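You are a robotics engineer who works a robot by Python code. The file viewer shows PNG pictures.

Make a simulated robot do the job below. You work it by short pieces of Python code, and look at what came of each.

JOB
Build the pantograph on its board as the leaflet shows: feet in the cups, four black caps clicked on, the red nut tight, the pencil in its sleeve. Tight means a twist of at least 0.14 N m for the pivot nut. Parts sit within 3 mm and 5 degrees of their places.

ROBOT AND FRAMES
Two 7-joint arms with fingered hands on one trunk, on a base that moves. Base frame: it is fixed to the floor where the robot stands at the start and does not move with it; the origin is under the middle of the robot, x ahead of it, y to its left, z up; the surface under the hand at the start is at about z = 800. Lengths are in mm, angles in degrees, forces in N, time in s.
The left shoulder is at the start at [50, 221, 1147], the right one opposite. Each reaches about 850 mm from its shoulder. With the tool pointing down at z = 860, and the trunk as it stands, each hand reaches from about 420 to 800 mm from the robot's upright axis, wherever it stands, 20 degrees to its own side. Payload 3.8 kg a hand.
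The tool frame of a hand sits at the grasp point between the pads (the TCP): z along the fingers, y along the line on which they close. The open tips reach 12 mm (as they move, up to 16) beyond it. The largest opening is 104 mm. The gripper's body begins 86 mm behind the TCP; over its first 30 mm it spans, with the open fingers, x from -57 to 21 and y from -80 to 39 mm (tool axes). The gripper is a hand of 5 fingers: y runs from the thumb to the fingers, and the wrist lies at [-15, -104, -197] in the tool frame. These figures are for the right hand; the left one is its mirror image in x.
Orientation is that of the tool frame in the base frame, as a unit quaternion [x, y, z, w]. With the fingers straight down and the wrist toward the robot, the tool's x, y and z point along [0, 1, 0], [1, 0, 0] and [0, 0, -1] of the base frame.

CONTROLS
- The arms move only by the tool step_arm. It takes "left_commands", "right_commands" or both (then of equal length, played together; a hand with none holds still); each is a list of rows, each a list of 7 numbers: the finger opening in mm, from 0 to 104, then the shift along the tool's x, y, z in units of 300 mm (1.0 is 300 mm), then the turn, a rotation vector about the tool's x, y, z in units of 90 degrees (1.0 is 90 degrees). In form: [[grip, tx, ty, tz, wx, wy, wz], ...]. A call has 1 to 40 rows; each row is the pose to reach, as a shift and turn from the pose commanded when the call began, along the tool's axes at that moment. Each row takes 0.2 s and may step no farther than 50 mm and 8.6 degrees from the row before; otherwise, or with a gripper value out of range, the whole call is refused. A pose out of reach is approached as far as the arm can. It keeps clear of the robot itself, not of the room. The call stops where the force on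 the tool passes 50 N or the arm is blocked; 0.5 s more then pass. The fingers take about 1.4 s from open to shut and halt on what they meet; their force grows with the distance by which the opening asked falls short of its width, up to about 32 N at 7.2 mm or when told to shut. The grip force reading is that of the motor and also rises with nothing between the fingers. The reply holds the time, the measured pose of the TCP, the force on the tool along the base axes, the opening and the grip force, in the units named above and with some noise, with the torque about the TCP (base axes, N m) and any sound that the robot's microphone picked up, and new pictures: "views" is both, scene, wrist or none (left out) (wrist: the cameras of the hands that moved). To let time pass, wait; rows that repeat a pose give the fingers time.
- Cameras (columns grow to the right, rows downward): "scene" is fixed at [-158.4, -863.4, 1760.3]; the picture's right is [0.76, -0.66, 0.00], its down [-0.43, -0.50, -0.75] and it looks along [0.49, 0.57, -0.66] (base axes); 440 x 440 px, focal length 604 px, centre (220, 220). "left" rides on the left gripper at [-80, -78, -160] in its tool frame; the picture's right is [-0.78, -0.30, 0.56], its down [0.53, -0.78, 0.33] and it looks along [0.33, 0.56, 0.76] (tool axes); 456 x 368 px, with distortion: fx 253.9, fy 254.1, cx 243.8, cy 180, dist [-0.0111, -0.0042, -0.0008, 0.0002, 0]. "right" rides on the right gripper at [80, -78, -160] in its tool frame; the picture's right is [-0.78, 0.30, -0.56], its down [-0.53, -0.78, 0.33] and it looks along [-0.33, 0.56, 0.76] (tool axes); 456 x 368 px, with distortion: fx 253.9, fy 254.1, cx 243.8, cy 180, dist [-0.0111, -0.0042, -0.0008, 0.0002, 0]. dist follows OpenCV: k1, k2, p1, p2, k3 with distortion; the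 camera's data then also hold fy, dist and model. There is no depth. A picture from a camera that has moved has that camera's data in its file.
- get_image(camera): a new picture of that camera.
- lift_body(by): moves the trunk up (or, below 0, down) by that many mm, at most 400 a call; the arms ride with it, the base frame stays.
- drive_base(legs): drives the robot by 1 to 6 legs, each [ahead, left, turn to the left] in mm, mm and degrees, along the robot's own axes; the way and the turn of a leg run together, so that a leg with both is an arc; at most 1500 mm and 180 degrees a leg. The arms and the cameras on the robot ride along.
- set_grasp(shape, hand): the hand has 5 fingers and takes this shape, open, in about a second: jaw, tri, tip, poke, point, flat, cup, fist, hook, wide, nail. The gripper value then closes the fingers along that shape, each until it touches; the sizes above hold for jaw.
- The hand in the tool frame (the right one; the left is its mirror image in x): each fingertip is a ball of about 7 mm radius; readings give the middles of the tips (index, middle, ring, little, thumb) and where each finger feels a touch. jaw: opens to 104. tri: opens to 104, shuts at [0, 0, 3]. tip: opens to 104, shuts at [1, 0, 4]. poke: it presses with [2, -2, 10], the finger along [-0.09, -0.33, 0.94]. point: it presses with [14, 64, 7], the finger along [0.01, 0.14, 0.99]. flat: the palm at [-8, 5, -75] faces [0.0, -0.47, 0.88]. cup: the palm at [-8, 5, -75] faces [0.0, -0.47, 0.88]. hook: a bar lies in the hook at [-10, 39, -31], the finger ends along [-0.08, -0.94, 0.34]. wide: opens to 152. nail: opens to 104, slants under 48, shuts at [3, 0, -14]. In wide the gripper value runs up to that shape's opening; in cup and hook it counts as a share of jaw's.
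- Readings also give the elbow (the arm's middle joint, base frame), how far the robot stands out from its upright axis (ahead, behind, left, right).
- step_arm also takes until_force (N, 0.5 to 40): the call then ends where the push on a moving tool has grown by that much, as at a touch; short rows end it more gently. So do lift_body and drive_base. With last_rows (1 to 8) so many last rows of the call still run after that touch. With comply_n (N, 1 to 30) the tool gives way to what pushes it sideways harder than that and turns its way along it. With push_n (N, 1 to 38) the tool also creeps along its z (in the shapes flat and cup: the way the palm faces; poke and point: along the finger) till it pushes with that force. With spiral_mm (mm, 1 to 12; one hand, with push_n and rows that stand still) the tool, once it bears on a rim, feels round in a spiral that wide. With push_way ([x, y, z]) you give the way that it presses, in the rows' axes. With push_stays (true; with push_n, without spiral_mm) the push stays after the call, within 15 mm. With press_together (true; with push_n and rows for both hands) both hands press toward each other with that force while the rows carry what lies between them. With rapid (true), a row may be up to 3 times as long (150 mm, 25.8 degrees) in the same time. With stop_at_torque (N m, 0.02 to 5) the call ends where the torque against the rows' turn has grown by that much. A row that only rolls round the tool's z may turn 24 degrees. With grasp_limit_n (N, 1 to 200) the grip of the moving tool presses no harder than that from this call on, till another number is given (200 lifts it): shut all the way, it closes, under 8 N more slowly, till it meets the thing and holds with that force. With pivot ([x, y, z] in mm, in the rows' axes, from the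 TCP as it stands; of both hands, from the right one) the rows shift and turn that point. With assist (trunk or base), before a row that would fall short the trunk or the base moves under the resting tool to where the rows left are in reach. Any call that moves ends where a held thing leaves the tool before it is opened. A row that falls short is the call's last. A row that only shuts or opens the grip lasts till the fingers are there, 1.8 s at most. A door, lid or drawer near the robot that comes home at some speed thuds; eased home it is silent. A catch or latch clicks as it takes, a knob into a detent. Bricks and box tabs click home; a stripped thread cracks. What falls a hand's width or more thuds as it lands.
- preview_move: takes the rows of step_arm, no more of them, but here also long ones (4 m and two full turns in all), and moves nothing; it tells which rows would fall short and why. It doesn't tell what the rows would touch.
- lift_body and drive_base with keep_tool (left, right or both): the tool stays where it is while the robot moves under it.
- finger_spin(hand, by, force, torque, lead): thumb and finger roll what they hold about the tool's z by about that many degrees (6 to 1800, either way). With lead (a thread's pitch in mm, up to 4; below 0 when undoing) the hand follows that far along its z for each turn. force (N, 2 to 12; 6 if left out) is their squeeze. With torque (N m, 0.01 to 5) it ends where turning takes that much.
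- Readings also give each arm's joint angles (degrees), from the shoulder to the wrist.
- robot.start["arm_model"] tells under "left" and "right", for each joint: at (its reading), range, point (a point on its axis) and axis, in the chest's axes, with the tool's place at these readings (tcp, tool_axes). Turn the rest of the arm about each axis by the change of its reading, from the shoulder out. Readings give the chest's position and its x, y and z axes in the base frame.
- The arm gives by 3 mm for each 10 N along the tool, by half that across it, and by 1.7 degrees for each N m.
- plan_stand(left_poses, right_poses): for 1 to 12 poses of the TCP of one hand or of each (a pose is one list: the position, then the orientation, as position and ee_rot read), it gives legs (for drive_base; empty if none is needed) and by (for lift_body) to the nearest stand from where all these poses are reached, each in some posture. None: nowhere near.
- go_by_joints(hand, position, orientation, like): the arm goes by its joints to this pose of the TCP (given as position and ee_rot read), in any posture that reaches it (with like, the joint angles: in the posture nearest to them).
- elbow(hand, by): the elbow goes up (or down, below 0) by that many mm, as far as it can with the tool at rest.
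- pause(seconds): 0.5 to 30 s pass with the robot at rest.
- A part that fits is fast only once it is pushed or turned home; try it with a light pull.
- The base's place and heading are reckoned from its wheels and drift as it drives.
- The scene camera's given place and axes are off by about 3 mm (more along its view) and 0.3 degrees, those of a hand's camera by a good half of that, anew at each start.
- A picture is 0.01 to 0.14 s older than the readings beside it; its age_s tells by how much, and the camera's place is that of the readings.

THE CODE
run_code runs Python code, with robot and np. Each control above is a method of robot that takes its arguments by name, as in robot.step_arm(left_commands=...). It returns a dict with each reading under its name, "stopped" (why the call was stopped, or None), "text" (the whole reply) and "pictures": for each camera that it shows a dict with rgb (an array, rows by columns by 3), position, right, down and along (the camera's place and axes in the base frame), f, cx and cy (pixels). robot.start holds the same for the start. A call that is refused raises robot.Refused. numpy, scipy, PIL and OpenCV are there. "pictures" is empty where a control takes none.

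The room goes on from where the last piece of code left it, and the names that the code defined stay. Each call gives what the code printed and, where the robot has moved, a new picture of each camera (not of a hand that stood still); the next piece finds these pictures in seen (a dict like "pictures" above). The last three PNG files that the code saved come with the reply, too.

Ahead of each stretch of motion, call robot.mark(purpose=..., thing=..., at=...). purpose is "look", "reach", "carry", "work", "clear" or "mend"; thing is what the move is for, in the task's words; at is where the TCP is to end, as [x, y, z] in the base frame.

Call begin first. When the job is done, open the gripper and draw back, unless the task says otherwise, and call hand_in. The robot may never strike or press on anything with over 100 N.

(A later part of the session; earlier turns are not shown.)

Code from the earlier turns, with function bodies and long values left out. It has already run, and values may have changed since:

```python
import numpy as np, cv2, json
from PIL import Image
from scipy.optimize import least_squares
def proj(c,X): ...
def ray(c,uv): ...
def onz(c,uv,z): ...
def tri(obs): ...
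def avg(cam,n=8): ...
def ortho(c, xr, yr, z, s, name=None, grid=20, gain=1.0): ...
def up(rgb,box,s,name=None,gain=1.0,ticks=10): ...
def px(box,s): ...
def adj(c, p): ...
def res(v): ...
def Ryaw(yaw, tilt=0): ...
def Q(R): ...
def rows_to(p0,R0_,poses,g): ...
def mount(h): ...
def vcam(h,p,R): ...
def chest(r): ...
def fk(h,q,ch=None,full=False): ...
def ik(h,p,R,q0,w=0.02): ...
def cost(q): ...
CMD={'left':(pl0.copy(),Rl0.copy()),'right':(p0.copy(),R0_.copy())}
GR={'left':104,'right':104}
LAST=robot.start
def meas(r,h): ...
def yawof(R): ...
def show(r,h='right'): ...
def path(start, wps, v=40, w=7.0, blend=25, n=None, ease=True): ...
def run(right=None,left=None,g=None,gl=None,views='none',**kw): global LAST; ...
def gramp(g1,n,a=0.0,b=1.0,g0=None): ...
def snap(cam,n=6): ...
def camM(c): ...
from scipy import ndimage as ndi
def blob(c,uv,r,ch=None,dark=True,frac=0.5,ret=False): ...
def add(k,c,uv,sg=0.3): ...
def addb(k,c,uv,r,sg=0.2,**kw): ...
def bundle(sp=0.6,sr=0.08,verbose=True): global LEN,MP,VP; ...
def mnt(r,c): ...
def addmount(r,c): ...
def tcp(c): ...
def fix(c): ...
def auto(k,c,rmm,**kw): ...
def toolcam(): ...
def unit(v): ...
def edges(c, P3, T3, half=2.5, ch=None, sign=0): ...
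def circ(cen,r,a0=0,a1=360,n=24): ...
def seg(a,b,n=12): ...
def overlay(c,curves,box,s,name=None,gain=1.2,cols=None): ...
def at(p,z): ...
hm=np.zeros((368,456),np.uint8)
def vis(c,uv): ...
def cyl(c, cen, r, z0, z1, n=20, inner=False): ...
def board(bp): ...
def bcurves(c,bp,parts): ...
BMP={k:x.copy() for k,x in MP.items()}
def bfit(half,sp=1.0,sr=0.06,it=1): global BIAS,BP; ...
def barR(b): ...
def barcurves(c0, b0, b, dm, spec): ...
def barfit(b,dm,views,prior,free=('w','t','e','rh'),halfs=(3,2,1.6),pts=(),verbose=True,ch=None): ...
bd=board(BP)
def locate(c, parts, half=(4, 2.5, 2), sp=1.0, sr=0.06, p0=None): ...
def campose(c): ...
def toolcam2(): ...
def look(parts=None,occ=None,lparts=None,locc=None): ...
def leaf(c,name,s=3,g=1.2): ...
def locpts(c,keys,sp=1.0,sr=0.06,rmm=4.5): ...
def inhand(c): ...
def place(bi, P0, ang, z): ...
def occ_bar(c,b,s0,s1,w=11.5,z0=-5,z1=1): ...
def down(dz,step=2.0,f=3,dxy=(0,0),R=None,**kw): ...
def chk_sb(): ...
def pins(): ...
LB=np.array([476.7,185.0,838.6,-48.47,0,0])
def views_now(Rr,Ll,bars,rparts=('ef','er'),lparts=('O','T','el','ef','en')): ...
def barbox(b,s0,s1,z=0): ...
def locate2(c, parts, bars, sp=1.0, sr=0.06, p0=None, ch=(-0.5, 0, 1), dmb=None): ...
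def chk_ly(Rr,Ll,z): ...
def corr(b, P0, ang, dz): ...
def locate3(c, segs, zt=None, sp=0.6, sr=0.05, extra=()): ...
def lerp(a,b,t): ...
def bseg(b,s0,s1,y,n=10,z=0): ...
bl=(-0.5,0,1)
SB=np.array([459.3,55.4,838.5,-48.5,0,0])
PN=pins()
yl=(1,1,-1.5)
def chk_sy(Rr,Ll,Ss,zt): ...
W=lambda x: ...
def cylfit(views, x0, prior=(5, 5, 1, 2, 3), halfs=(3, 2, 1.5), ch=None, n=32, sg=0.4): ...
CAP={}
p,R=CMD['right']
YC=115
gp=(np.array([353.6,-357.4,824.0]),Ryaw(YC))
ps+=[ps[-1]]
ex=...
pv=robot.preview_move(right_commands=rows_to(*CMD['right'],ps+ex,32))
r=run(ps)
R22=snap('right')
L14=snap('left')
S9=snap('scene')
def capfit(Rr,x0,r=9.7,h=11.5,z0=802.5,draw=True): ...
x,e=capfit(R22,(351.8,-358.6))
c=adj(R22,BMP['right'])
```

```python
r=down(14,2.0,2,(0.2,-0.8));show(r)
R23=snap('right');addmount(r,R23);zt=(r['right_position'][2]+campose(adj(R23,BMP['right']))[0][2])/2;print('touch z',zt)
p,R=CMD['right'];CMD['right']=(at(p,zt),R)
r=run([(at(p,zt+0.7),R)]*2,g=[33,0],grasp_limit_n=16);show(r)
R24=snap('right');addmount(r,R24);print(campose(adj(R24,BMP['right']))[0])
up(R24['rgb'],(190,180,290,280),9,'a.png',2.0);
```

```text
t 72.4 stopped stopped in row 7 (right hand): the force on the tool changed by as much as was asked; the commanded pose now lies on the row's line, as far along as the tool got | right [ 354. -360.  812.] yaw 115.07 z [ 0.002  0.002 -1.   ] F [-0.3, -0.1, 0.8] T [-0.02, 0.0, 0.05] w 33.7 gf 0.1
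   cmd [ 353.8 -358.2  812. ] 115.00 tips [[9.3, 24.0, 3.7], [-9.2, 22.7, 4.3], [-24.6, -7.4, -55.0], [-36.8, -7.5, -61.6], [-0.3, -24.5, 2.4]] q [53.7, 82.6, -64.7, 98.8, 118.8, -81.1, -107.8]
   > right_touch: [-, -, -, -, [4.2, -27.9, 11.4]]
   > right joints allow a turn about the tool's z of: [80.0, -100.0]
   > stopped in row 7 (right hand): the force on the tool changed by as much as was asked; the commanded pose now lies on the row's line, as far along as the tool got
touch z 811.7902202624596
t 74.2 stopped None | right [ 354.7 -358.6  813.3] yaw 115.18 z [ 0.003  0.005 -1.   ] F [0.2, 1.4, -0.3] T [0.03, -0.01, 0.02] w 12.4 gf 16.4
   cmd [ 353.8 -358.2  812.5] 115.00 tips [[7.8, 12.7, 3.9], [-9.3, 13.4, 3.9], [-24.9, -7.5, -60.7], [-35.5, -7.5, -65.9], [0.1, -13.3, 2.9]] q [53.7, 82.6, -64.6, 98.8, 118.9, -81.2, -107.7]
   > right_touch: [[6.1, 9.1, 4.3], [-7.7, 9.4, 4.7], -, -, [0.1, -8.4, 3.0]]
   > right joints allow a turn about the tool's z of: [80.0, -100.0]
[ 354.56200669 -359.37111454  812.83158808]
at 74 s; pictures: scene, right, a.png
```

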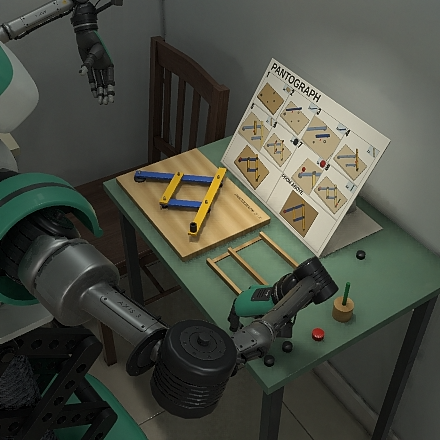

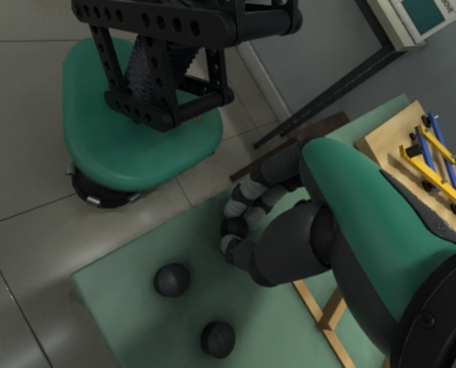

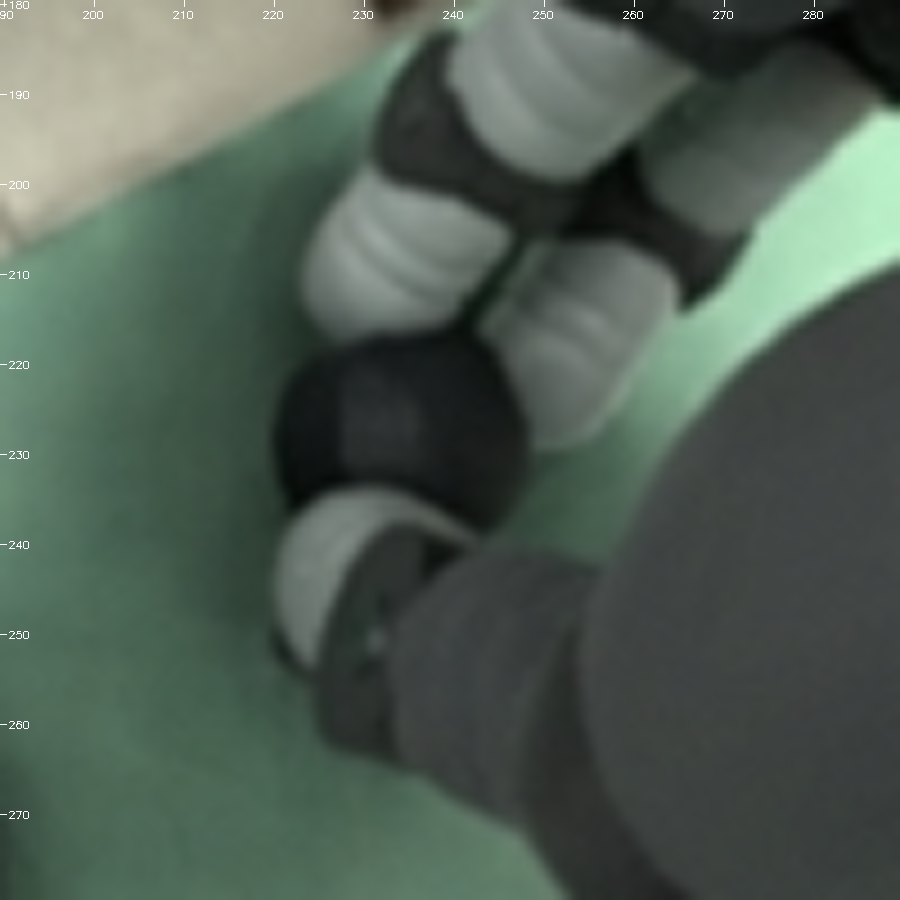

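```python
def touchc(rs):
    C_=[]
    for r in rs:
        t=r['right_touch'];pts_=np.array([x for x in t if isinstance(x,(list,tuple,np.ndarray)) and len(x)==3],float)
        C_.append(pts_)
    Pm=np.mean(C_,0);s=least_squares(lambda v:np.r_[np.linalg.norm(Pm[:,:2]-v[:2],axis=1)-v[2],(v[2]-RC)*1.0],[0,0,10]);return s.x,Pm
RC=10.0
print(r['right_touch']);RT=[r]
cc,Pm=touchc(RT);print(cc)
def over(P0,ct,yaw,z):
    R=Ryaw(yaw);return at(np.array(P0[:2])-(R@np.r_[ct[:2],0])[:2],z),R
tg=over(PN['T'],cc,YC,884)
p,R=CMD['right']
ps=path(CMD['right'],[(at(p,890),R),(at(tg[0],895),tg[1]),tg],v=36,w=7,blend=26);ps+=[ps[-1]]
print(len(ps),[(p.round().tolist(),round(yawof(R))) for p,R in ps])
robot.mark(purpose='carry',thing='black cap',at=[tg[0][0],tg[0][1],856])
r=run(ps);show(r);RT=[r]
R25=snap('right',10);addmount(r,R25)
c=adj(R25,BMP['right']);overlay(c,[circ(PN['T']+[0,0,12.7],2.15)[0],circ(PN['T']+[0,0,5],3.3)[0]],(180,190,270,280),10,'a.png',1.4)
```

```text
[[6.1, 9.1, 4.3], [-7.7, 9.4, 4.7], None, None, [0.1, -8.4, 3.0]]
[-0.95443553  1.75533728 10.14724221]
18 [([354.0, -358.0, 824.0], 115), ([354.0, -358.0, 853.0], 115), ([355.0, -353.0, 881.0], 115), ([361.0, -329.0, 890.0], 115), ([370.0, -296.0, 891.0], 115), ([378.0, -263.0, 891.0], 115), ([386.0, -230.0, 892.0], 115), ([395.0, -198.0, 892.0], 115), ([403.0, -165.0, 892.0], 115), ([411.0, -132.0, 893.0], 115), ([420.0, -99.0, 893.0], 115), ([428.0, -67.0, 894.0], 115), ([436.0, -34.0, 894.0], 115), ([445.0, -1.0, 894.0], 115), ([453.0, 31.0, 894.0], 115), ([458.0, 53.0, 891.0], 115), ([459.0, 54.0, 884.0], 115), ([459.0, 54.0, 884.0], 115)]
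t 78.2 stopped None | right [460.3  53.7 883.4] yaw 115.18 z [ 0.001  0.004 -1.   ] F [-0.3, 0.2, 0.0] T [0.02, 0.02, 0.0] w 11.6 gf 15.9
   cmd [458.6  53.8 884. ] 115.00 tips [[8.1, 12.4, 3.3], [-9.2, 13.2, 2.5], [-25.1, -3.8, -66.5], [-37.0, -4.9, -70.9], [0.1, -13.3, 2.9]] q [75.3, 19.8, -70.2, 82.0, 98.7, -78.0, -59.4]
   > right_touch: [[6.0, 8.4, 3.7], [-6.0, 8.3, 3.0], -, -, [-0.4, -8.2, 3.0]]
   > right joints allow a turn about the tool's z of: [210.0, -110.0]
at 78 s; pictures: scene, right, a.png
```

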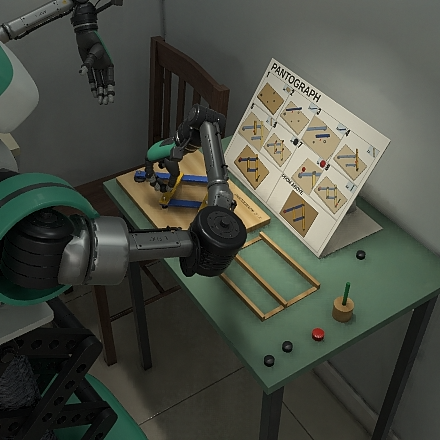

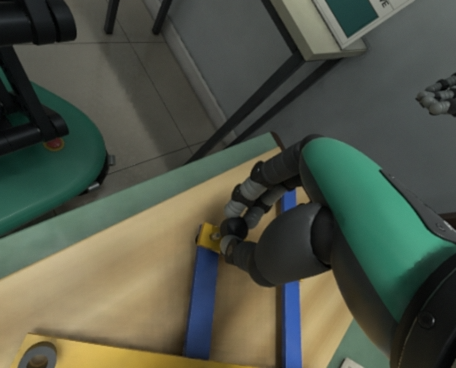

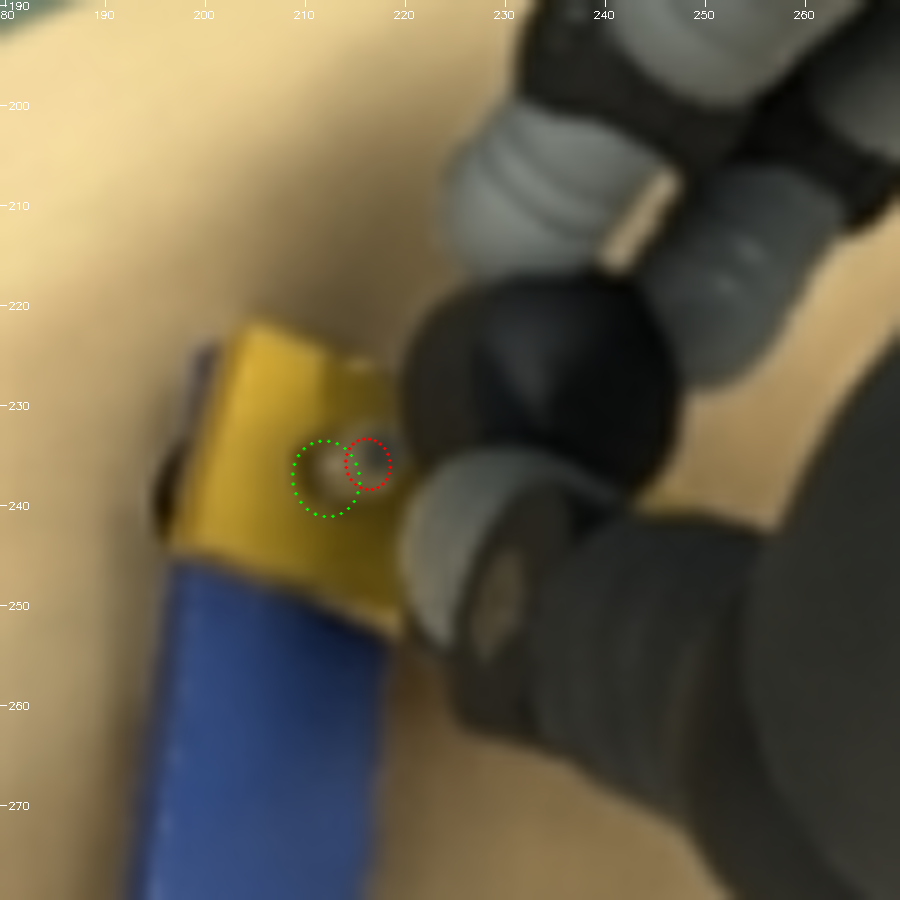

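```python
SY=np.array([458.7,55.8,843.5,32.8,0,0]);LY=np.array([609.3,35.3,843.5,-146.9,0,0])
def allsegs():
    s=[seg(lerp(bd['nr'],bd['nl'],.02),lerp(bd['nr'],bd['nl'],.98),30)+(None,0.5,0),seg(lerp(bd['nl'],bd['fl'],.01),lerp(bd['nl'],bd['fl'],.98),40)+(None,0.5,0),
       seg(lerp(bd['fl'],bd['fr'],.02),lerp(bd['fl'],bd['fr'],.98),30)+(None,0.5,0),seg(lerp(bd['fr'],bd['nr'],.02),lerp(bd['fr'],bd['nr'],.98),24)+(None,0.5,0)]
    for y in (9.9,-9.9):
        s+=[bseg(LB,20,80,y,8)+(bl,0.9,0),bseg(LB,120,180,y,8)+(bl,0.9,0),bseg(SB,20,80,y,8)+(bl,0.9,0),bseg(SY,15,85,y,8)+(yl,0.9,0),bseg(LY,15,85,y,8)+(yl,0.9,0),bseg(LY,115,185,y,8)+(yl,0.9,0)]
    return s
def locall(c,zt=None,sp=0.7):
    c0=adj(c,BMP[c['cam']]);S=[]
    occ=[occ_bar(c0,*b) for b in [(LB,-12,212),(SB,-12,112),(LY,-43,212),(SY,-12,112)]]
    for i,s in enumerate(allsegs()):
        P3,T3=s[:2];ok=(P3-c0['position'])@c0['along']>30
        if i<4: ok&=vis({**c0,'occ':occ},proj(c0,P3))
        if ok.sum(): S.append((P3[ok],T3[ok])+s[2:])
    import io,contextlib
    with contextlib.redirect_stdout(io.StringIO()) as f: cc=locate3(c,S,zt,sp=sp)
    print(f.getvalue()[:50],[int(x) for x in __import__('re').findall(r'\((\d+),',f.getvalue())])
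    if c['cam']=='right':
        p,R=campose(cc);print('TCP',p.round(2),round(yawof(R),2),R[:,2].round(4))
    return cc
def zest(r,c): return (r['right_position'][2]+campose(adj(c,BMP['right']))[0][2]+CMD['right'][0][2])/3
def capinhand(Rr,x0,zb=12.6,h=11,r=9.8,arcs=None,ch=None,name=None):
    ci=inhand(Rr);x=np.array([-x0[0],x0[1]],float)
    for hf in (3,2,1.5):
        P3,T3=cyl(ci,x,r,-zb,-zb+h,72);uv,n,g=edges(ci,P3,T3,hf,ch=ch);u0=proj(ci,P3)
        ok=(g>3)&(((u0[:,0]<228)&(u0[:,1]>218.5)&(u0[:,1]<234))|((u0[:,0]>240)&(u0[:,1]>230)&(u0[:,1]<237.5))|((u0[:,0]>240)&(u0[:,1]>219)&(u0[:,1]<228))) if arcs is None else (g>3)&arcs(u0)
        xs=x.copy();s=least_squares(lambda v:np.r_[(((proj(ci,P3+np.r_[v-xs,0])-uv)*n).sum(1)/0.4)[ok],(v-[-x0[0],x0[1]])/1.5],x,loss='soft_l1');x=s.x
    ct=np.array([-x[0],x[1]]);print('in hand by camera',ct.round(2),ok.sum(),round(float(np.median(abs(s.fun)))*0.4,2))
    return ct,overlay(ci,[cyl(ci,x,r,-zb,-zb+h,72)[0][ok]],(195,200,265,260),9,name,2.0)
cR=locall(R25,zest(r,R25))
cc,Pm=touchc(RT);print('by touch',cc.round(2))
ct,im=capinhand(R25,cc[:2],name='b.png')
overlay(cR,[circ(PN['T']+[0,0,12.7],2.15)[0],circ(PN['T']+[0,0,5],3.3)[0],barbox(SY,-11,30),barbox(SB,-11,30)],(190,215,235,260),20,'a.png',1.8);
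```

```text
view [-0.47  0.65 -0.39 -0.02 -0.01  0.03] [(21, 0 [21, 4, 0, 8, 8, 0, 0, 0, 0, 7, 8, 0, 2, 8]
TCP [460.11  54.38 883.98] 115.15 [ 0.0021  0.0022 -1.    ]
by touch [0.08 1.12 9.53]
in hand by camera [0.08 2.48] 35 0.16
at 78 s; pictures: b.png, a.png
```

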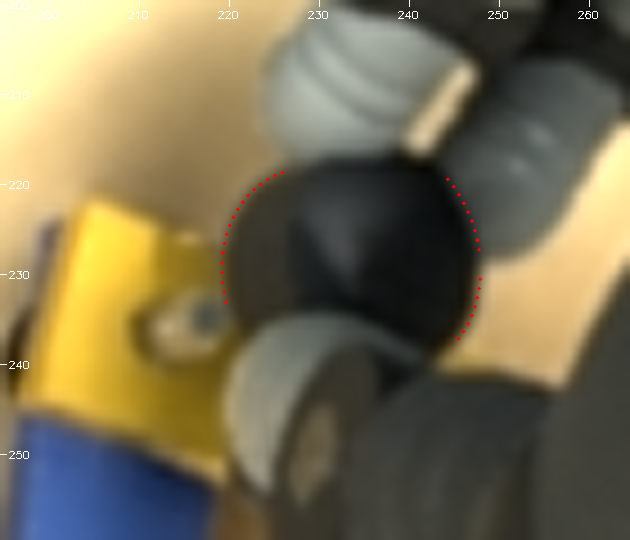

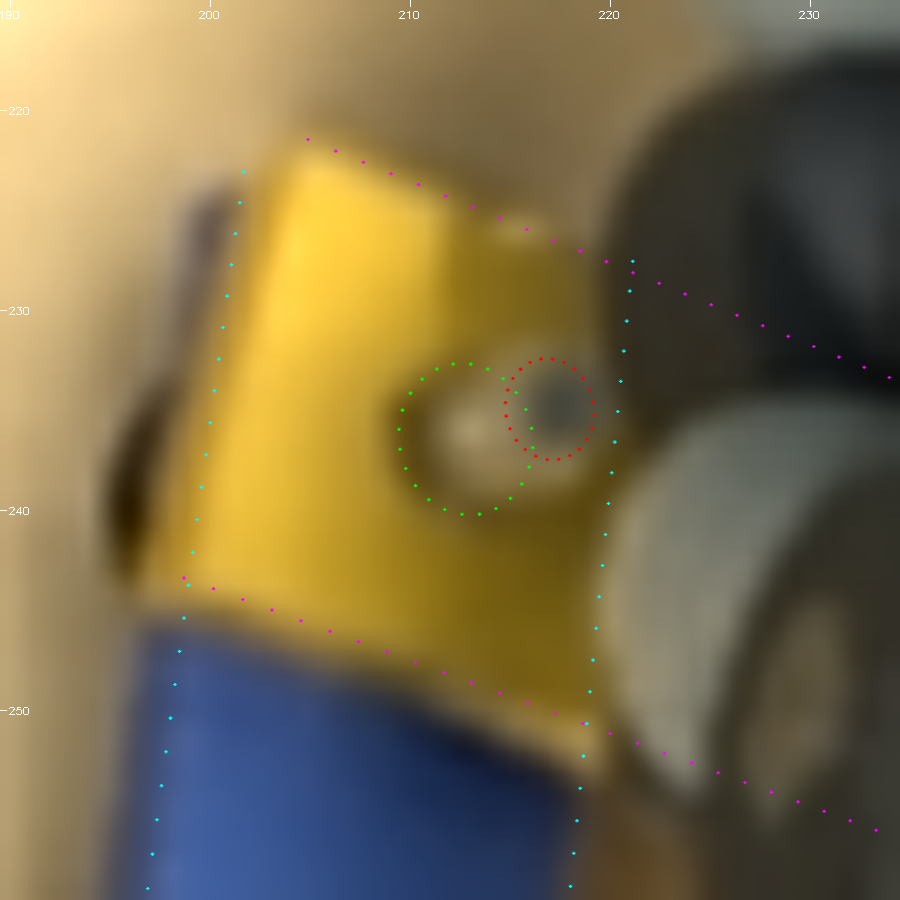

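```python
PN['T']=np.array([458.85,55.85,838.5])
def capoff(cR,ct,P0):
    p,R=campose(cR);w=p+R@np.r_[ct,12.6];e=w[:2]-P0[:2];print('cap bottom',w.round(2),'offset',e.round(2));return e
e=capoff(cR,ct,PN['T'])
p,R=CMD['right'];tg=(at(p[:2]-e,866),R)
ps=path(CMD['right'],[tg],v=10)+[tg]
r=run(ps);show(r)
R26=snap('right',10);addmount(r,R26);cR=locall(R26,zest(r,R26));ct,im=capinhand(R26,ct,name='b.png');e=capoff(cR,ct,PN['T'])
```

```text
cap bottom [459.01  56.62 871.39] offset [0.16 0.77]
t 79.5 stopped None | right [459.5  52.6 865.3] yaw 115.18 z [ 0.003  0.005 -1.   ] F [-0.4, -0.1, -0.6] T [-0.01, 0.01, 0.01] w 11.6 gf 16.2
   cmd [458.4  53.  866. ] 115.00 tips [[8.1, 12.4, 3.3], [-9.2, 13.2, 2.5], [-25.1, -3.8, -66.5], [-37.0, -4.9, -70.9], [0.1, -13.3, 2.9]] q [73.7, 19.8, -70.8, 81.3, 97.7, -76.9, -60.9]
   > right_touch: [[6.3, 9.0, 4.3], [-6.9, 9.2, 2.7], -, -, [-0.1, -8.9, 3.0]]
   > right joints allow a turn about the tool's z of: [220.0, -110.0]
view [-0.62  0.19  0.26  0.   -0.02  0.02] [(20, 0 [20, 2, 0, 8, 6, 0, 0, 0, 0, 7, 8, 0, 0, 8]
TCP [460.27  52.77 865.7 ] 115.09 [ 0.0015  0.0023 -1.    ]
in hand by camera [0.02 2.47] 35 0.2
cap bottom [459.22  55.03 853.1 ] offset [ 0.37 -0.82]
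at 80 s; pictures: scene, right, b.png
```

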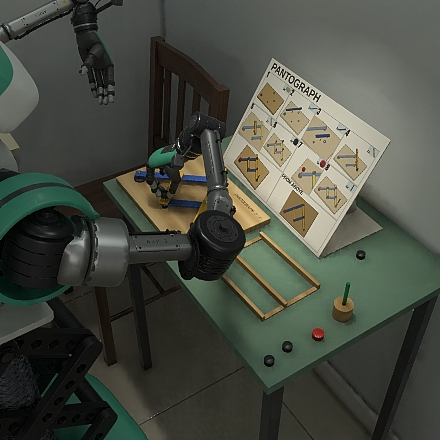

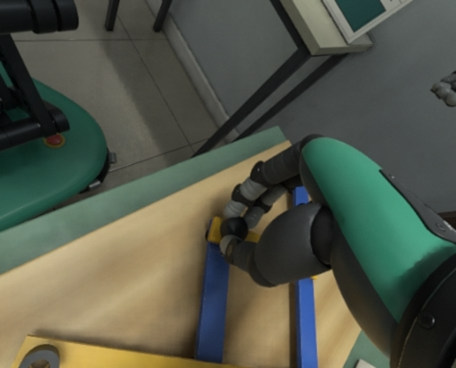

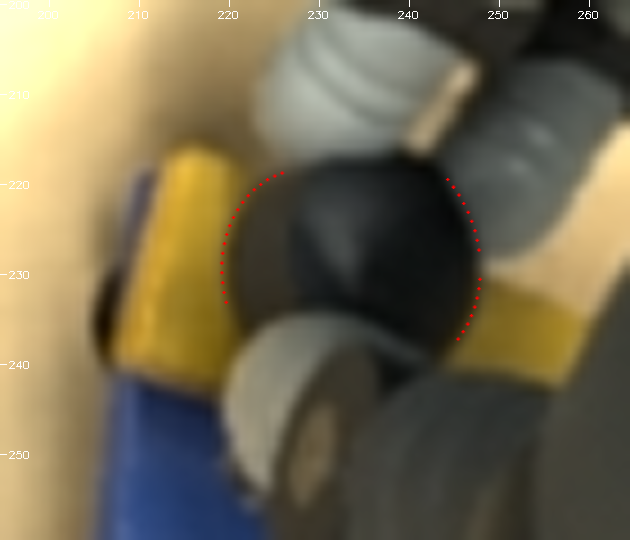

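```python
robot.mark(purpose='work',thing='black cap: press onto its pin',at=[458.2,53.6,856])
r=down(12,1.2,4,(-0.3,0.6));show(r)
R27=snap('right',10);addmount(r,R27);cR=locall(R27,(r['right_position'][2]+campose(adj(R27,BMP['right']))[0][2])/2);ct,im=capinhand(R27,ct,name='b.png');e=capoff(cR,ct,PN['T'])
```

```text
t 82.2 stopped stopped in row 10 (right hand): the force on the tool changed by as much as was asked; the commanded pose now lies on the row's line, as far along as the tool got | right [457.7  52.4 858.7] yaw 115.18 z [ 0.003  0.005 -1.   ] F [0.1, -0.3, 1.0] T [-0.01, 0.01, -0.01] w 11.6 gf 15.9
   cmd [458.1  53.6 858.7] 115.00 tips [[8.1, 12.4, 3.3], [-9.2, 13.2, 2.5], [-25.1, -3.8, -66.5], [-37.0, -4.9, -70.9], [0.1, -13.3, 2.9]] q [72.9, 19.6, -71.0, 81.1, 97.1, -76.4, -61.3]
   > right_touch: [[6.0, 8.7, 3.4], [-5.7, 9.5, 4.2], -, -, [0.6, -8.8, 2.9]]
   > right joints allow a turn about the tool's z of: [210.0, -110.0]
   > stopped in row 10 (right hand): the force on the tool changed by as much as was asked; the commanded pose now lies on the row's line, as far along as the tool got
view [ 0.27  0.21 -0.46 -0.02  0.    0.03] [(18, - [18, 0, 8, 6, 0, 0, 0, 0, 7, 8, 0, 0, 7]
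TCP [459.03  53.36 858.18] 115.15 [ 0.0029  0.0038 -1.    ]
in hand by camera [-0.6   2.58] 35 0.2
cap bottom [458.52  56.   845.59] offset [-0.33  0.15]
at 82 s; pictures: scene, right, b.png
```

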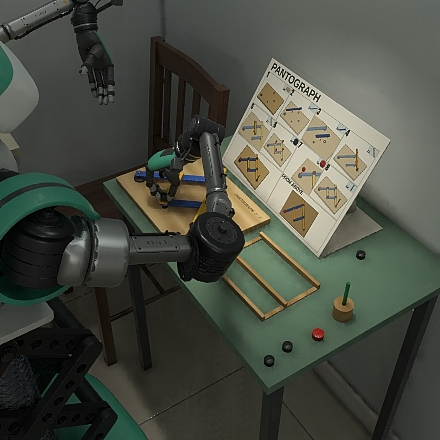

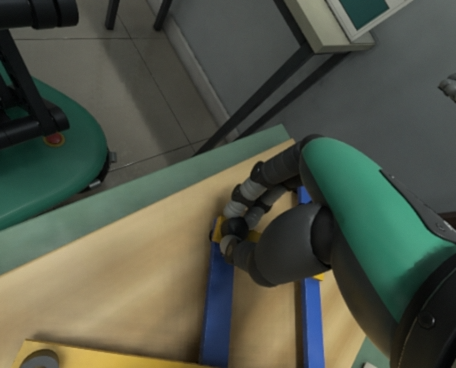

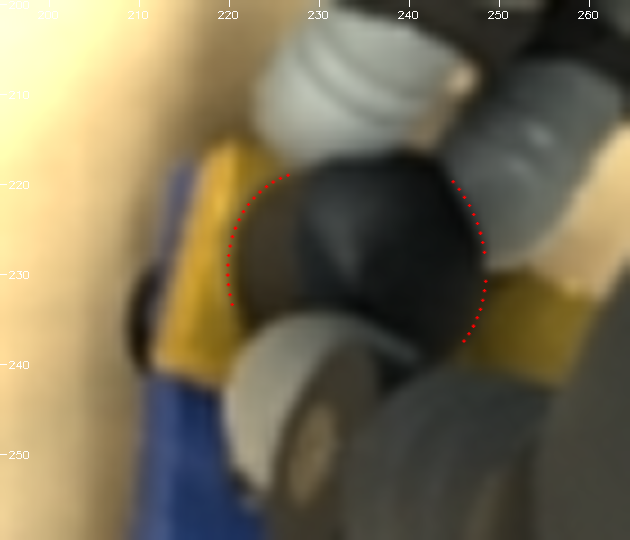

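```python
p,R=CMD['right']
r=run([(p,R)]*8,push_n=14);show(r);print([k for k in r.keys() if not k.startswith(('left','right'))])
R28=snap('right',10);addmount(r,R28);cR=locall(R28,(r['right_position'][2]+campose(adj(R28,BMP['right']))[0][2])/2);ct2,im=capinhand(R28,ct,name='b.png');e=capoff(cR,ct2,PN['T'])
```

```text
t 84.0 stopped None | right [458.1  53.4 854.6] yaw 115.18 z [ 0.004  0.011 -1.   ] F [-0.1, -0.6, 12.3] T [0.05, -0.01, -0.03] w 11.3 gf 16.0
   cmd [458.1  53.6 858.7] 115.00 tips [[9.2, 11.0, 4.1], [-9.8, 12.0, 2.9], [-25.1, -3.8, -66.5], [-37.0, -4.9, -70.9], [0.1, -13.3, 2.9]] q [72.3, 19.6, -70.9, 80.8, 96.9, -75.9, -62.0]
   > left_mean force: [-0.02, -0.09, -0.05]
   > right_mean force: [-0.38, -0.3, 10.28]
   > right_touch: [[6.0, 8.1, 4.4], [-8.4, 9.0, 5.3], -, -, [-0.4, -9.2, 2.7]]
   > right joints allow a turn about the tool's z of: [210.0, -110.0]
   > heard: snap
['stopped', 'text', 'time_s', 'trunk travel left (down, up)', 'robot x, y, heading', 'stands out', 'chest position', 'chest axes', 'heard', 'pictures']
view [-0.34 -0.45 -0.69 -0.01  0.    0.02] [(18, - [18, 0, 7, 6, 0, 0, 0, 0, 7, 7, 0, 0, 6]
TCP [458.7   53.37 854.3 ] 115.21 [ 0.0056  0.0081 -1.    ]
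in hand by camera [-2.49  3.67] 34 0.29
cap bottom [459.46  57.85 841.74] offset [0.61 2.  ]
at 84 s; pictures: scene, right, b.png
```

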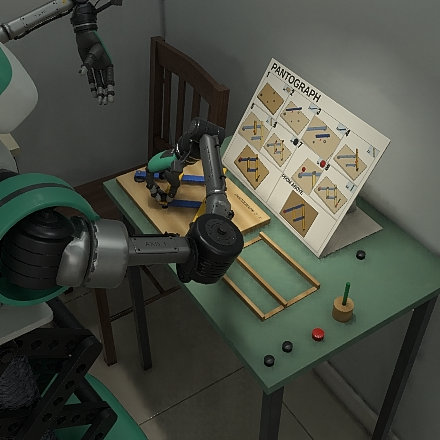

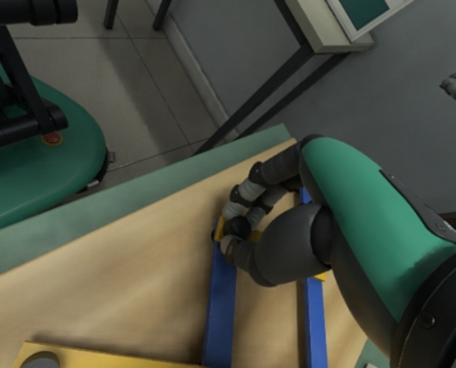

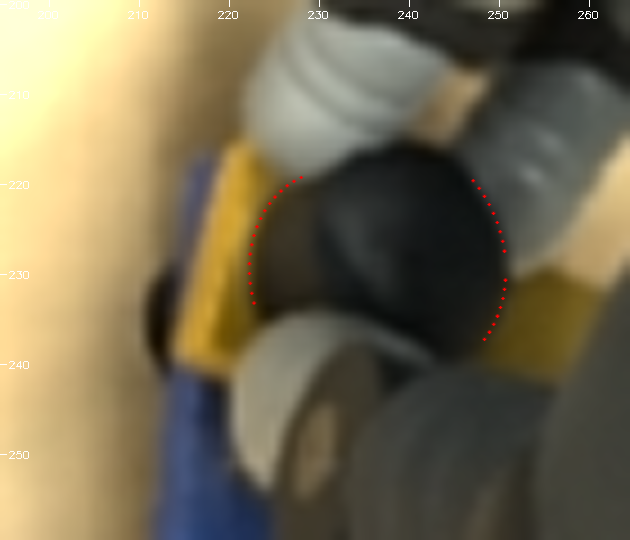

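```python
p,R=CMD['right']
r=run([(p+[0,0,2.5],R)]*3);show(r)
R29=snap('right',10);addmount(r,R29);cR=locall(R29,(r['right_position'][2]+campose(adj(R29,BMP['right']))[0][2])/2);ct2,im=capinhand(R29,ct,name='b.png');e=capoff(cR,ct2,PN['T'])
```

```text
t 84.7 stopped None | right [458.2  53.7 854.9] yaw 115.18 z [ 0.003  0.007 -1.   ] F [0.2, -1.0, 10.4] T [0.01, -0.02, -0.03] w 10.6 gf 16.1
   cmd [458.1  53.6 861.2] 115.00 tips [[9.2, 11.0, 4.1], [-9.8, 12.0, 2.9], [-25.1, -3.8, -66.5], [-37.0, -4.9, -70.9], [0.1, -13.3, 2.9]] q [72.4, 19.6, -70.9, 80.8, 96.8, -76.0, -61.9]
   > left_mean force: [0.17, 0.08, 0.24]
   > right_mean force: [-0.19, -1.26, 10.54]
   > right_touch: [[6.0, 8.1, 4.3], [-7.8, 9.3, 4.5], -, -, [-0.9, -9.3, 1.6]]
   > right joints allow a turn about the tool's z of: [210.0, -110.0]
view [-0.44  0.05 -0.41 -0.02  0.    0.03] [(18, 0 [18, 0, 7, 6, 0, 0, 0, 0, 7, 7, 0, 0, 6]
TCP [458.6   53.27 854.76] 115.18 [ 0.0059  0.0078 -1.    ]
in hand by camera [-2.25  3.63] 34 0.21
cap bottom [459.16  57.61 842.2 ] offset [0.31 1.76]
at 85 s; pictures: scene, b.png
```

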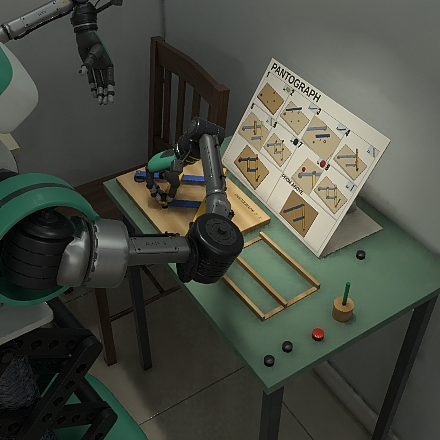

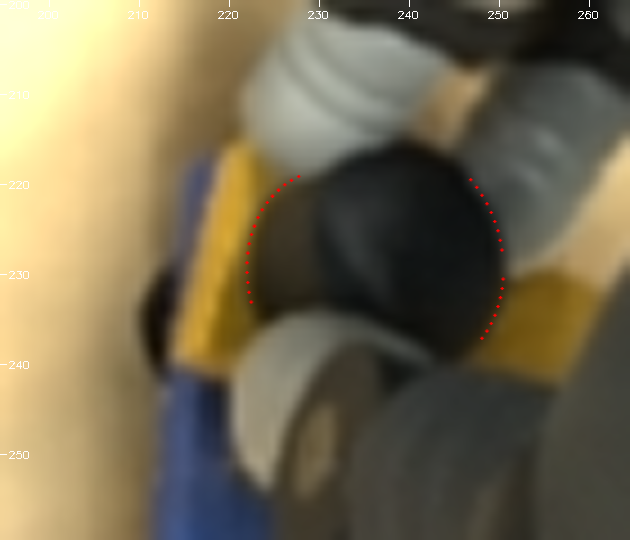

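```python
import re,ast
def truecmd(h='right'):
    # the commanded TCP, from the previewed fingertips
    R=CMD[h][1];tips=np.array(LAST[h+'_fingertips']);out=[]
    for k in range(4):
        dz=np.array([k/4,k/4,k/4]);t=R.T@dz/300
        tx=robot.preview_move(**{h+'_commands':[[GR[h],*t.tolist(),0,0,0]]})['text']
        W=np.array(ast.literal_eval(re.search(h+r' fingertips at the last pose.*?: (\[\[.*?\]\])',tx).group(1)))
        out.append((W-tips@R.T-dz))
    out=np.mean(out,0);return out.mean(0),out.std(0)
print(truecmd(),CMD['right'][0])
```

```text
(array([458.61255016,  52.95255781, 849.275     ]), array([0.10769748, 0.2179678 , 0.21908902])) [458.11573851  53.63247628 861.2       ]
at 85 s; pictures: scene
```

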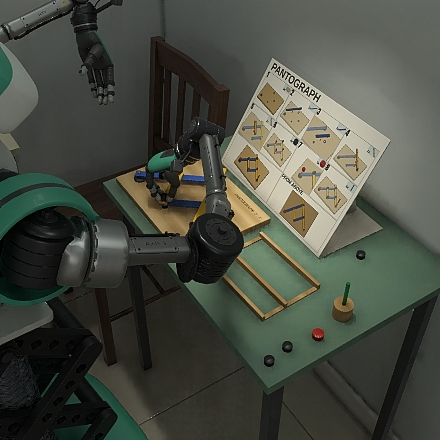

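```python
def sync():
    p,sd_=truecmd();CMD['right']=(p,CMD['right'][1]);print('commanded',p.round(2),sd_.round(2));return p
p=sync();R=CMD['right'][1]
r=run([(at(p,z),R) for z in (853,856,858.3,858.3)]);show(r)
R30=snap('right',10);addmount(r,R30);c=adj(R30,BMP['right']);print(campose(c)[0])
Image.fromarray(np.hstack([up(x['rgb'],(185,200,255,290),7,None,1.8) for x in (R29,R30)])).save('a.png')
def edgeshift(Ra,Rb,pts_):
    for nm,(u,v,du,dv) in pts_.items():
        o=[]
        for x in (Ra,Rb):
            s=np.arange(-5,5.01,0.1);pr=np.stack([ndi.map_coordinates(x['rgb'][...,k],[v+s*dv,u+s*du],order=3) for k in range(3)],1)
            g=np.linalg.norm(ndi.gaussian_filter1d(pr,4,axis=0,order=1),axis=1);o.append(s[g.argmax()])
        print(nm,np.round(o,1))
edgeshift(R29,R30,{'blue right edge near cap':(233,275,1,0),'blue left':(209,262,1,0)})
```

```text
commanded [458.61  52.95 849.28] [0.11 0.22 0.22]
t 85.6 stopped None | right [460.6  53.3 857.8] yaw 115.07 z [ 0.001  0.004 -1.   ] F [-0.5, 0.2, -0.3] T [-0.05, 0.0, -0.03] w 9.8 gf 16.0
   cmd [458.6  53.  858.3] 115.00 tips [[9.6, 11.7, 4.5], [-10.9, 13.2, 3.6], [-25.1, -3.8, -66.5], [-37.0, -4.9, -70.9], [0.2, -11.7, 2.3]] q [72.7, 19.5, -70.7, 80.8, 96.9, -76.5, -61.5]
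   > right_touch: [[6.2, 9.2, 4.7], [-7.7, 10.4, 4.3], -, -, [-1.2, -8.2, 3.2]]
   > right joints allow a turn about the tool's z of: [210.0, -110.0]
[459.53339385  53.14495689 857.77449416]
blue right edge near cap [2.8 0.6]
blue left [2.1 0.5]
at 86 s; pictures: scene, right, a.png
```

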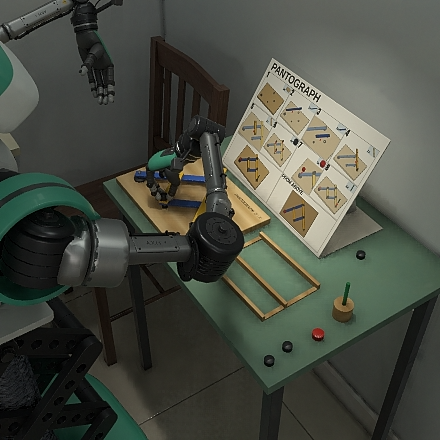

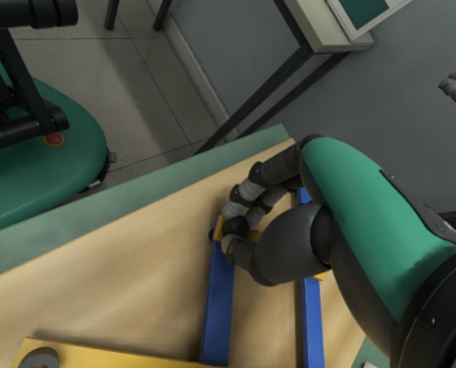

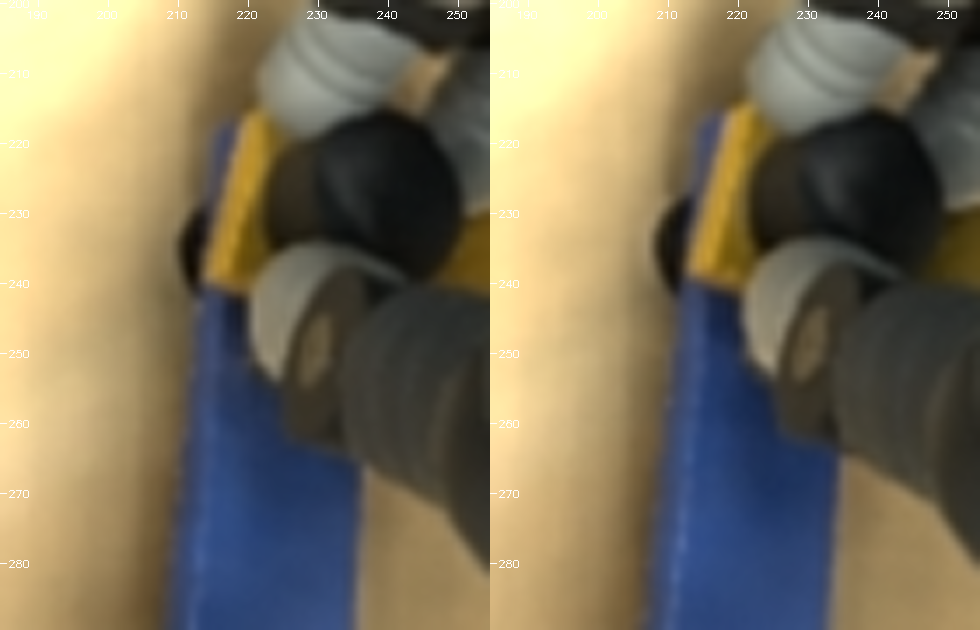

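```python
c=adj(R22,BMP['right'])
for k in (2,3): CAP[k]=cylfit([c],[CAP[k][0]-1.5,CAP[k][1]-1,799.5,9.8,11.5],prior=(6,6,0.3,0.5,1.5),halfs=(4,3,2,1.5))
def goto_cap(xy,yaw,drop=1.2,zup=895,via=None,thing='black cap',zh=820,g=33):
    p,R=CMD['right']
    robot.mark(purpose='clear',thing=thing,at=[p[0],p[1],zup])
    p=p-[0,0,drop];r=run([(p,R),(p,R)],g=[0,g]) if drop else run([(p,R)],g=g)
    gp=(at(xy,zh),Ryaw(yaw))
    ps=path(CMD['right'],[(at(p,zup),R)]+(via or [])+[(at(gp[0],885),gp[1]),gp],v=36,w=7,blend=24);ps+=[ps[-1]]
    pv=robot.preview_move(right_commands=rows_to(*CMD['right'],ps,g))['text'];print(len(ps),pv[:150]);assert 'fall short' not in pv
    robot.mark(purpose='reach',thing=thing,at=[xy[0],xy[1],813])
    r=run(ps);show(r);return r
r=goto_cap(CAP[2][:2]+[0.3,-0.8],YC)
R31=snap('right');addmount(r,R31);dz=campose(adj(R31,BMP['right']))[0][2]-zest(r,R31)
x,e=capfit(R31,CAP[2],z0=800.4+dz,r=9.8,h=11)
L15=snap('left');up(L15['rgb'],(340,70,456,170),8,'b.png',1.5);S10=snap('scene');up(S10['rgb'],(150,165,230,240),12,'c.png',1.4);
```

```text
cyl [ 348.25 -416.5   799.5     9.9    11.22] [(32, 0.11)]
cyl [ 397.32 -416.16  799.5     9.9    10.75] [(32, 0.01)]
20 every row is in reach
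right fingertips at the last pose, as now bent (base frame): [[330.0, -399.0, 816.0], [346.0, -392.0, 816.0], [374.0, -413.0, 87
t 91.8 stopped None | right [ 347.7 -416.2  819.2] yaw 115.18 z [-0.     0.002 -1.   ] F [0.4, -0.2, -0.7] T [-0.02, 0.02, -0.01] w 31.4 gf 0.1
   cmd [ 348.5 -417.3  820. ] 115.00 tips [[9.7, 24.2, 4.1], [-9.5, 23.5, 4.1], [-24.6, -7.2, -55.8], [-35.7, -9.4, -61.0], [0.0, -24.6, 2.8]] q [48.6, 85.4, -58.9, 92.2, 120.4, -86.3, -115.5]
   > right joints allow a turn about the tool's z of: [130.0, -80.0]
cyl [ 349.36 -416.38  800.36    9.81   11.12] [(29, 0.06)]
TCP [ 348.83 -416.88  819.54] offset [0.53 0.51] in tool [-0.69  0.24 -0.  ]
at 92 s; pictures: scene, right, a.png, b.png, c.png
```

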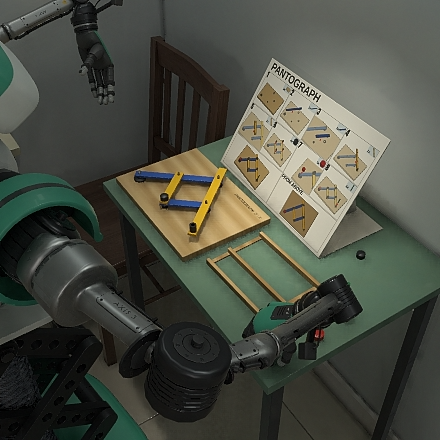

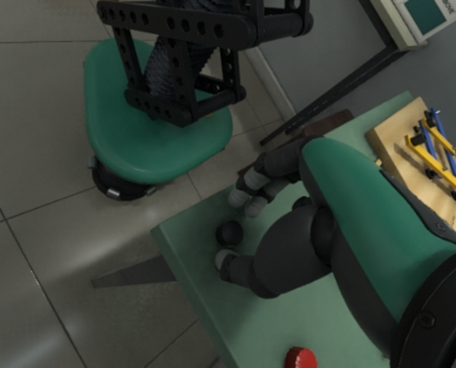

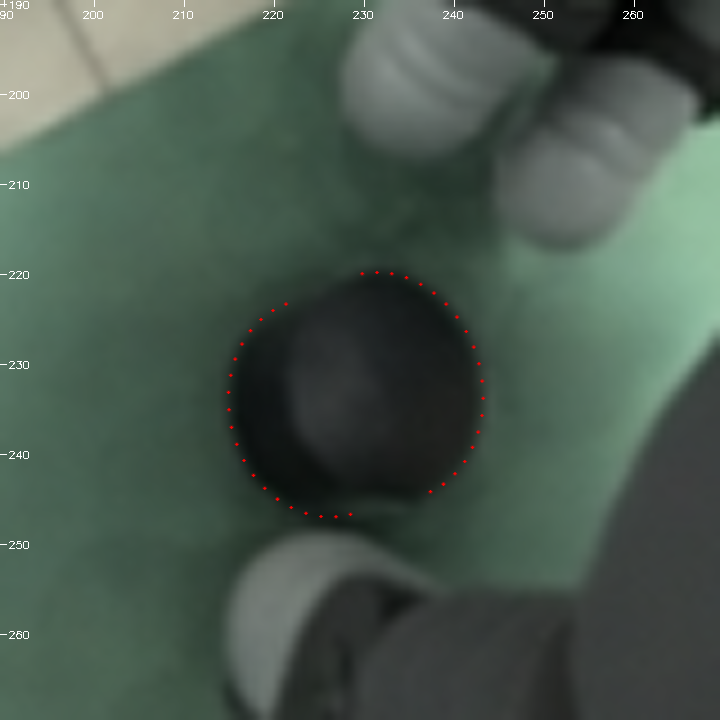

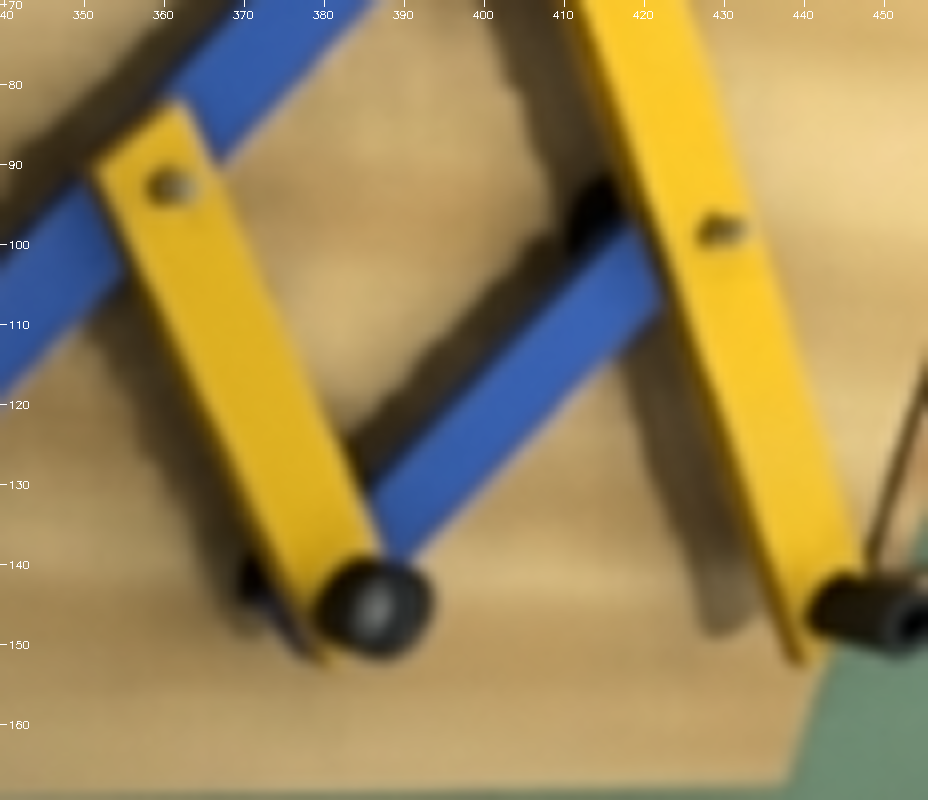

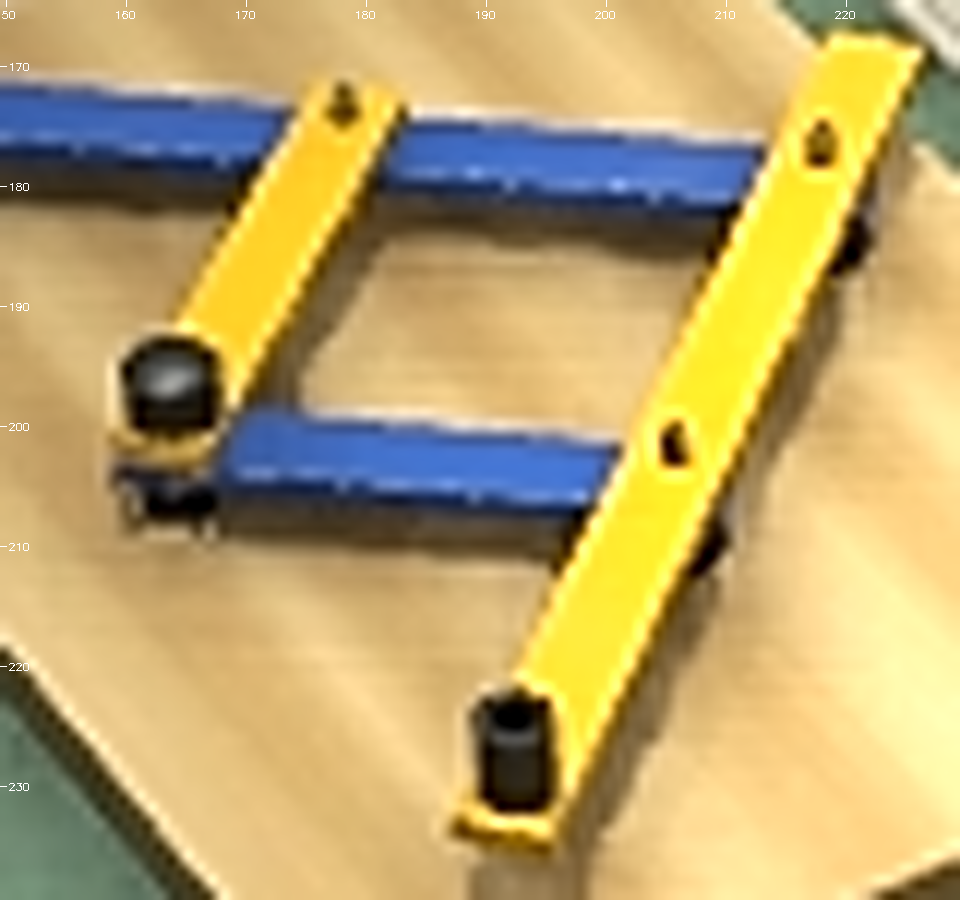

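```python
def grab(dxy=(0,0),dz=11,lim=16,upz=0.7):
    g=GR['right'];r=down(dz,2.0,2,dxy);show(r)
    if not r['stopped']: raise RuntimeError('no touch')
    p=sync();R=CMD['right'][1]
    r=run([(p+[0,0,upz],R)]*2,g=[g,0],grasp_limit_n=lim);show(r)
    c=snap('right',2);addmount(r,c);z=zest(r,c);print('grip z',round(z,2));return r,z-800.4
def carry_cap(P0,yaw,via=None,thing='black cap',zh=884,ct=(0,2.4),zs=856):
    tg=over(P0,np.array(ct),yaw,zh);p,R=CMD['right']
    ps=path(CMD['right'],[(at(p,892),R)]+(via or [])+[(at(tg[0],897),tg[1]),tg],v=36,w=7,blend=26);ps+=[ps[-1]]
    pv=robot.preview_move(right_commands=rows_to(*CMD['right'],ps+[(at(tg[0],845),tg[1])],0))['text'];print(len(ps),pv[:150]);assert 'fall short' not in pv
    robot.mark(purpose='carry',thing=thing,at=[tg[0][0],tg[0][1],zs])
    r=run(ps);show(r);return r
r,zb=grab((0.3,0.0));print(touchc([r])[0])
assert 9<r['right_grip_width']<15
PN['C']=np.array([524.9,-18.6,838.5])
r=carry_cap(PN['C'],YC);print(touchc([r])[0])
R32=snap('right',10);addmount(r,R32);cR=locall(R32,zest(r,R32));ct,im=capinhand(R32,(0,2.4),zb=zb,name='b.png')
def capoff(cR,ct,P0,zb=12.6):
    p,R=campose(cR);w=p+R@np.r_[ct,zb];e=w[:2]-P0[:2];print('cap bottom',w.round(2),'offset',e.round(2));return e
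e=capoff(cR,ct,PN['C'],zb)
def pinview(cR,P0,b): overlay(cR,[circ(P0+[0,0,12.7],2.15)[0],circ(P0+[0,0,5],3.3)[0],barbox(b,-11,200)],(195,215,235,255),22,'a.png',1.8);
pinview(cR,PN['C'],LY)
```

```text
t 93.6 stopped stopped in row 6 (right hand): the force on the tool changed by as much as was asked; the commanded pose now lies on the row's line, as far along as the tool got | right [ 349.4 -417.2  813.4] yaw 115.18 z [-0.     0.002 -1.   ] F [-0.7, -0.7, 0.0] T [0.02, 0.01, 0.01] w 32.9 gf 0.0
   cmd [ 348.8 -417.3  813.4] 115.00 tips [[8.8, 23.2, 3.1], [-9.5, 23.5, 4.1], [-24.6, -7.2, -55.8], [-35.7, -9.4, -61.0], [0.0, -24.6, 2.8]] q [48.1, 84.6, -59.1, 91.3, 120.0, -85.9, -116.0]
   > right_touch: [-, [-13.8, 22.4, 11.8], -, -, -]
   > right joints allow a turn about the tool's z of: [130.0, -80.0]
   > stopped in row 6 (right hand): the force on the tool changed by as much as was asked; the commanded pose now lies on the row's line, as far along as the tool got
commanded [ 348.58 -417.13  812.42] [0.32 0.33 0.14]
t 95.0 stopped None | right [ 348.5 -418.4  812.5] yaw 115.07 z [ 0.  0. -1.] F [0.0, 0.0, -0.3] T [-0.02, 0.02, -0.01] w 11.2 gf 11.8
   cmd [ 348.6 -417.1  813.1] 115.00 tips [[8.9, 11.4, 4.7], [-8.6, 12.7, 3.8], [-25.0, -6.7, -56.9], [-36.3, -7.7, -62.6], [0.1, -15.2, 3.1]] q [48.1, 84.8, -59.0, 91.3, 120.1, -85.9, -116.0]
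   > right_touch: [[5.5, 7.7, 4.1], [-6.7, 8.1, 3.1], -, -, [-0.4, -10.4, 2.9]]
   > right joints allow a turn about the tool's z of: [130.0, -80.0]
grip z 812.86
[-0.86020501 -0.22416555 10.12887527]
18 every row is in reach
right fingertips at the last pose, as now bent (base frame): [[513.0, -15.0, 841.0], [529.0, -6.0, 841.0], [552.0, -17.0, 902.0]
t 98.8 stopped None | right [528.7 -20.5 884.3] yaw 115.07 z [-0.002 -0.    -1.   ] F [-0.1, 0.9, 0.3] T [-0.03, 0.02, 0.04] w 9.9 gf 16.1
   cmd [525.9 -20.8 884. ] 115.00 tips [[9.1, 10.2, 3.5], [-7.5, 10.8, 4.2], [-24.2, -4.7, -64.6], [-36.5, -5.9, -70.7], [-0.7, -14.1, 2.7]] q [74.8, 19.9, -62.3, 66.6, 97.8, -87.9, -73.7]
   > right_touch: [[6.0, 7.1, 2.6], [-6.7, 8.5, 2.5], -, -, [-0.7, -10.4, 1.5]]
   > right joints allow a turn about the tool's z of: [240.0, -60.0]
[-1.20981181 -0.14886264 10.18298422]
view [0.97 1.11 0.33 0.01 0.02 0.01] [(30, 0.01),  [30, 8, 10, 15, 1, 0, 5, 3, 0, 8, 3, 0, 8, 2, 0, 8]
TCP [527.51 -20.32 883.36] 115.07 [-0.0009  0.0002 -1.    ]
in hand by camera [-2.31  2.16] 35 0.22
cap bottom [528.68 -17.38 870.9 ] offset [3.78 1.22]
at 99 s; pictures: scene, right, b.png, a.png
```

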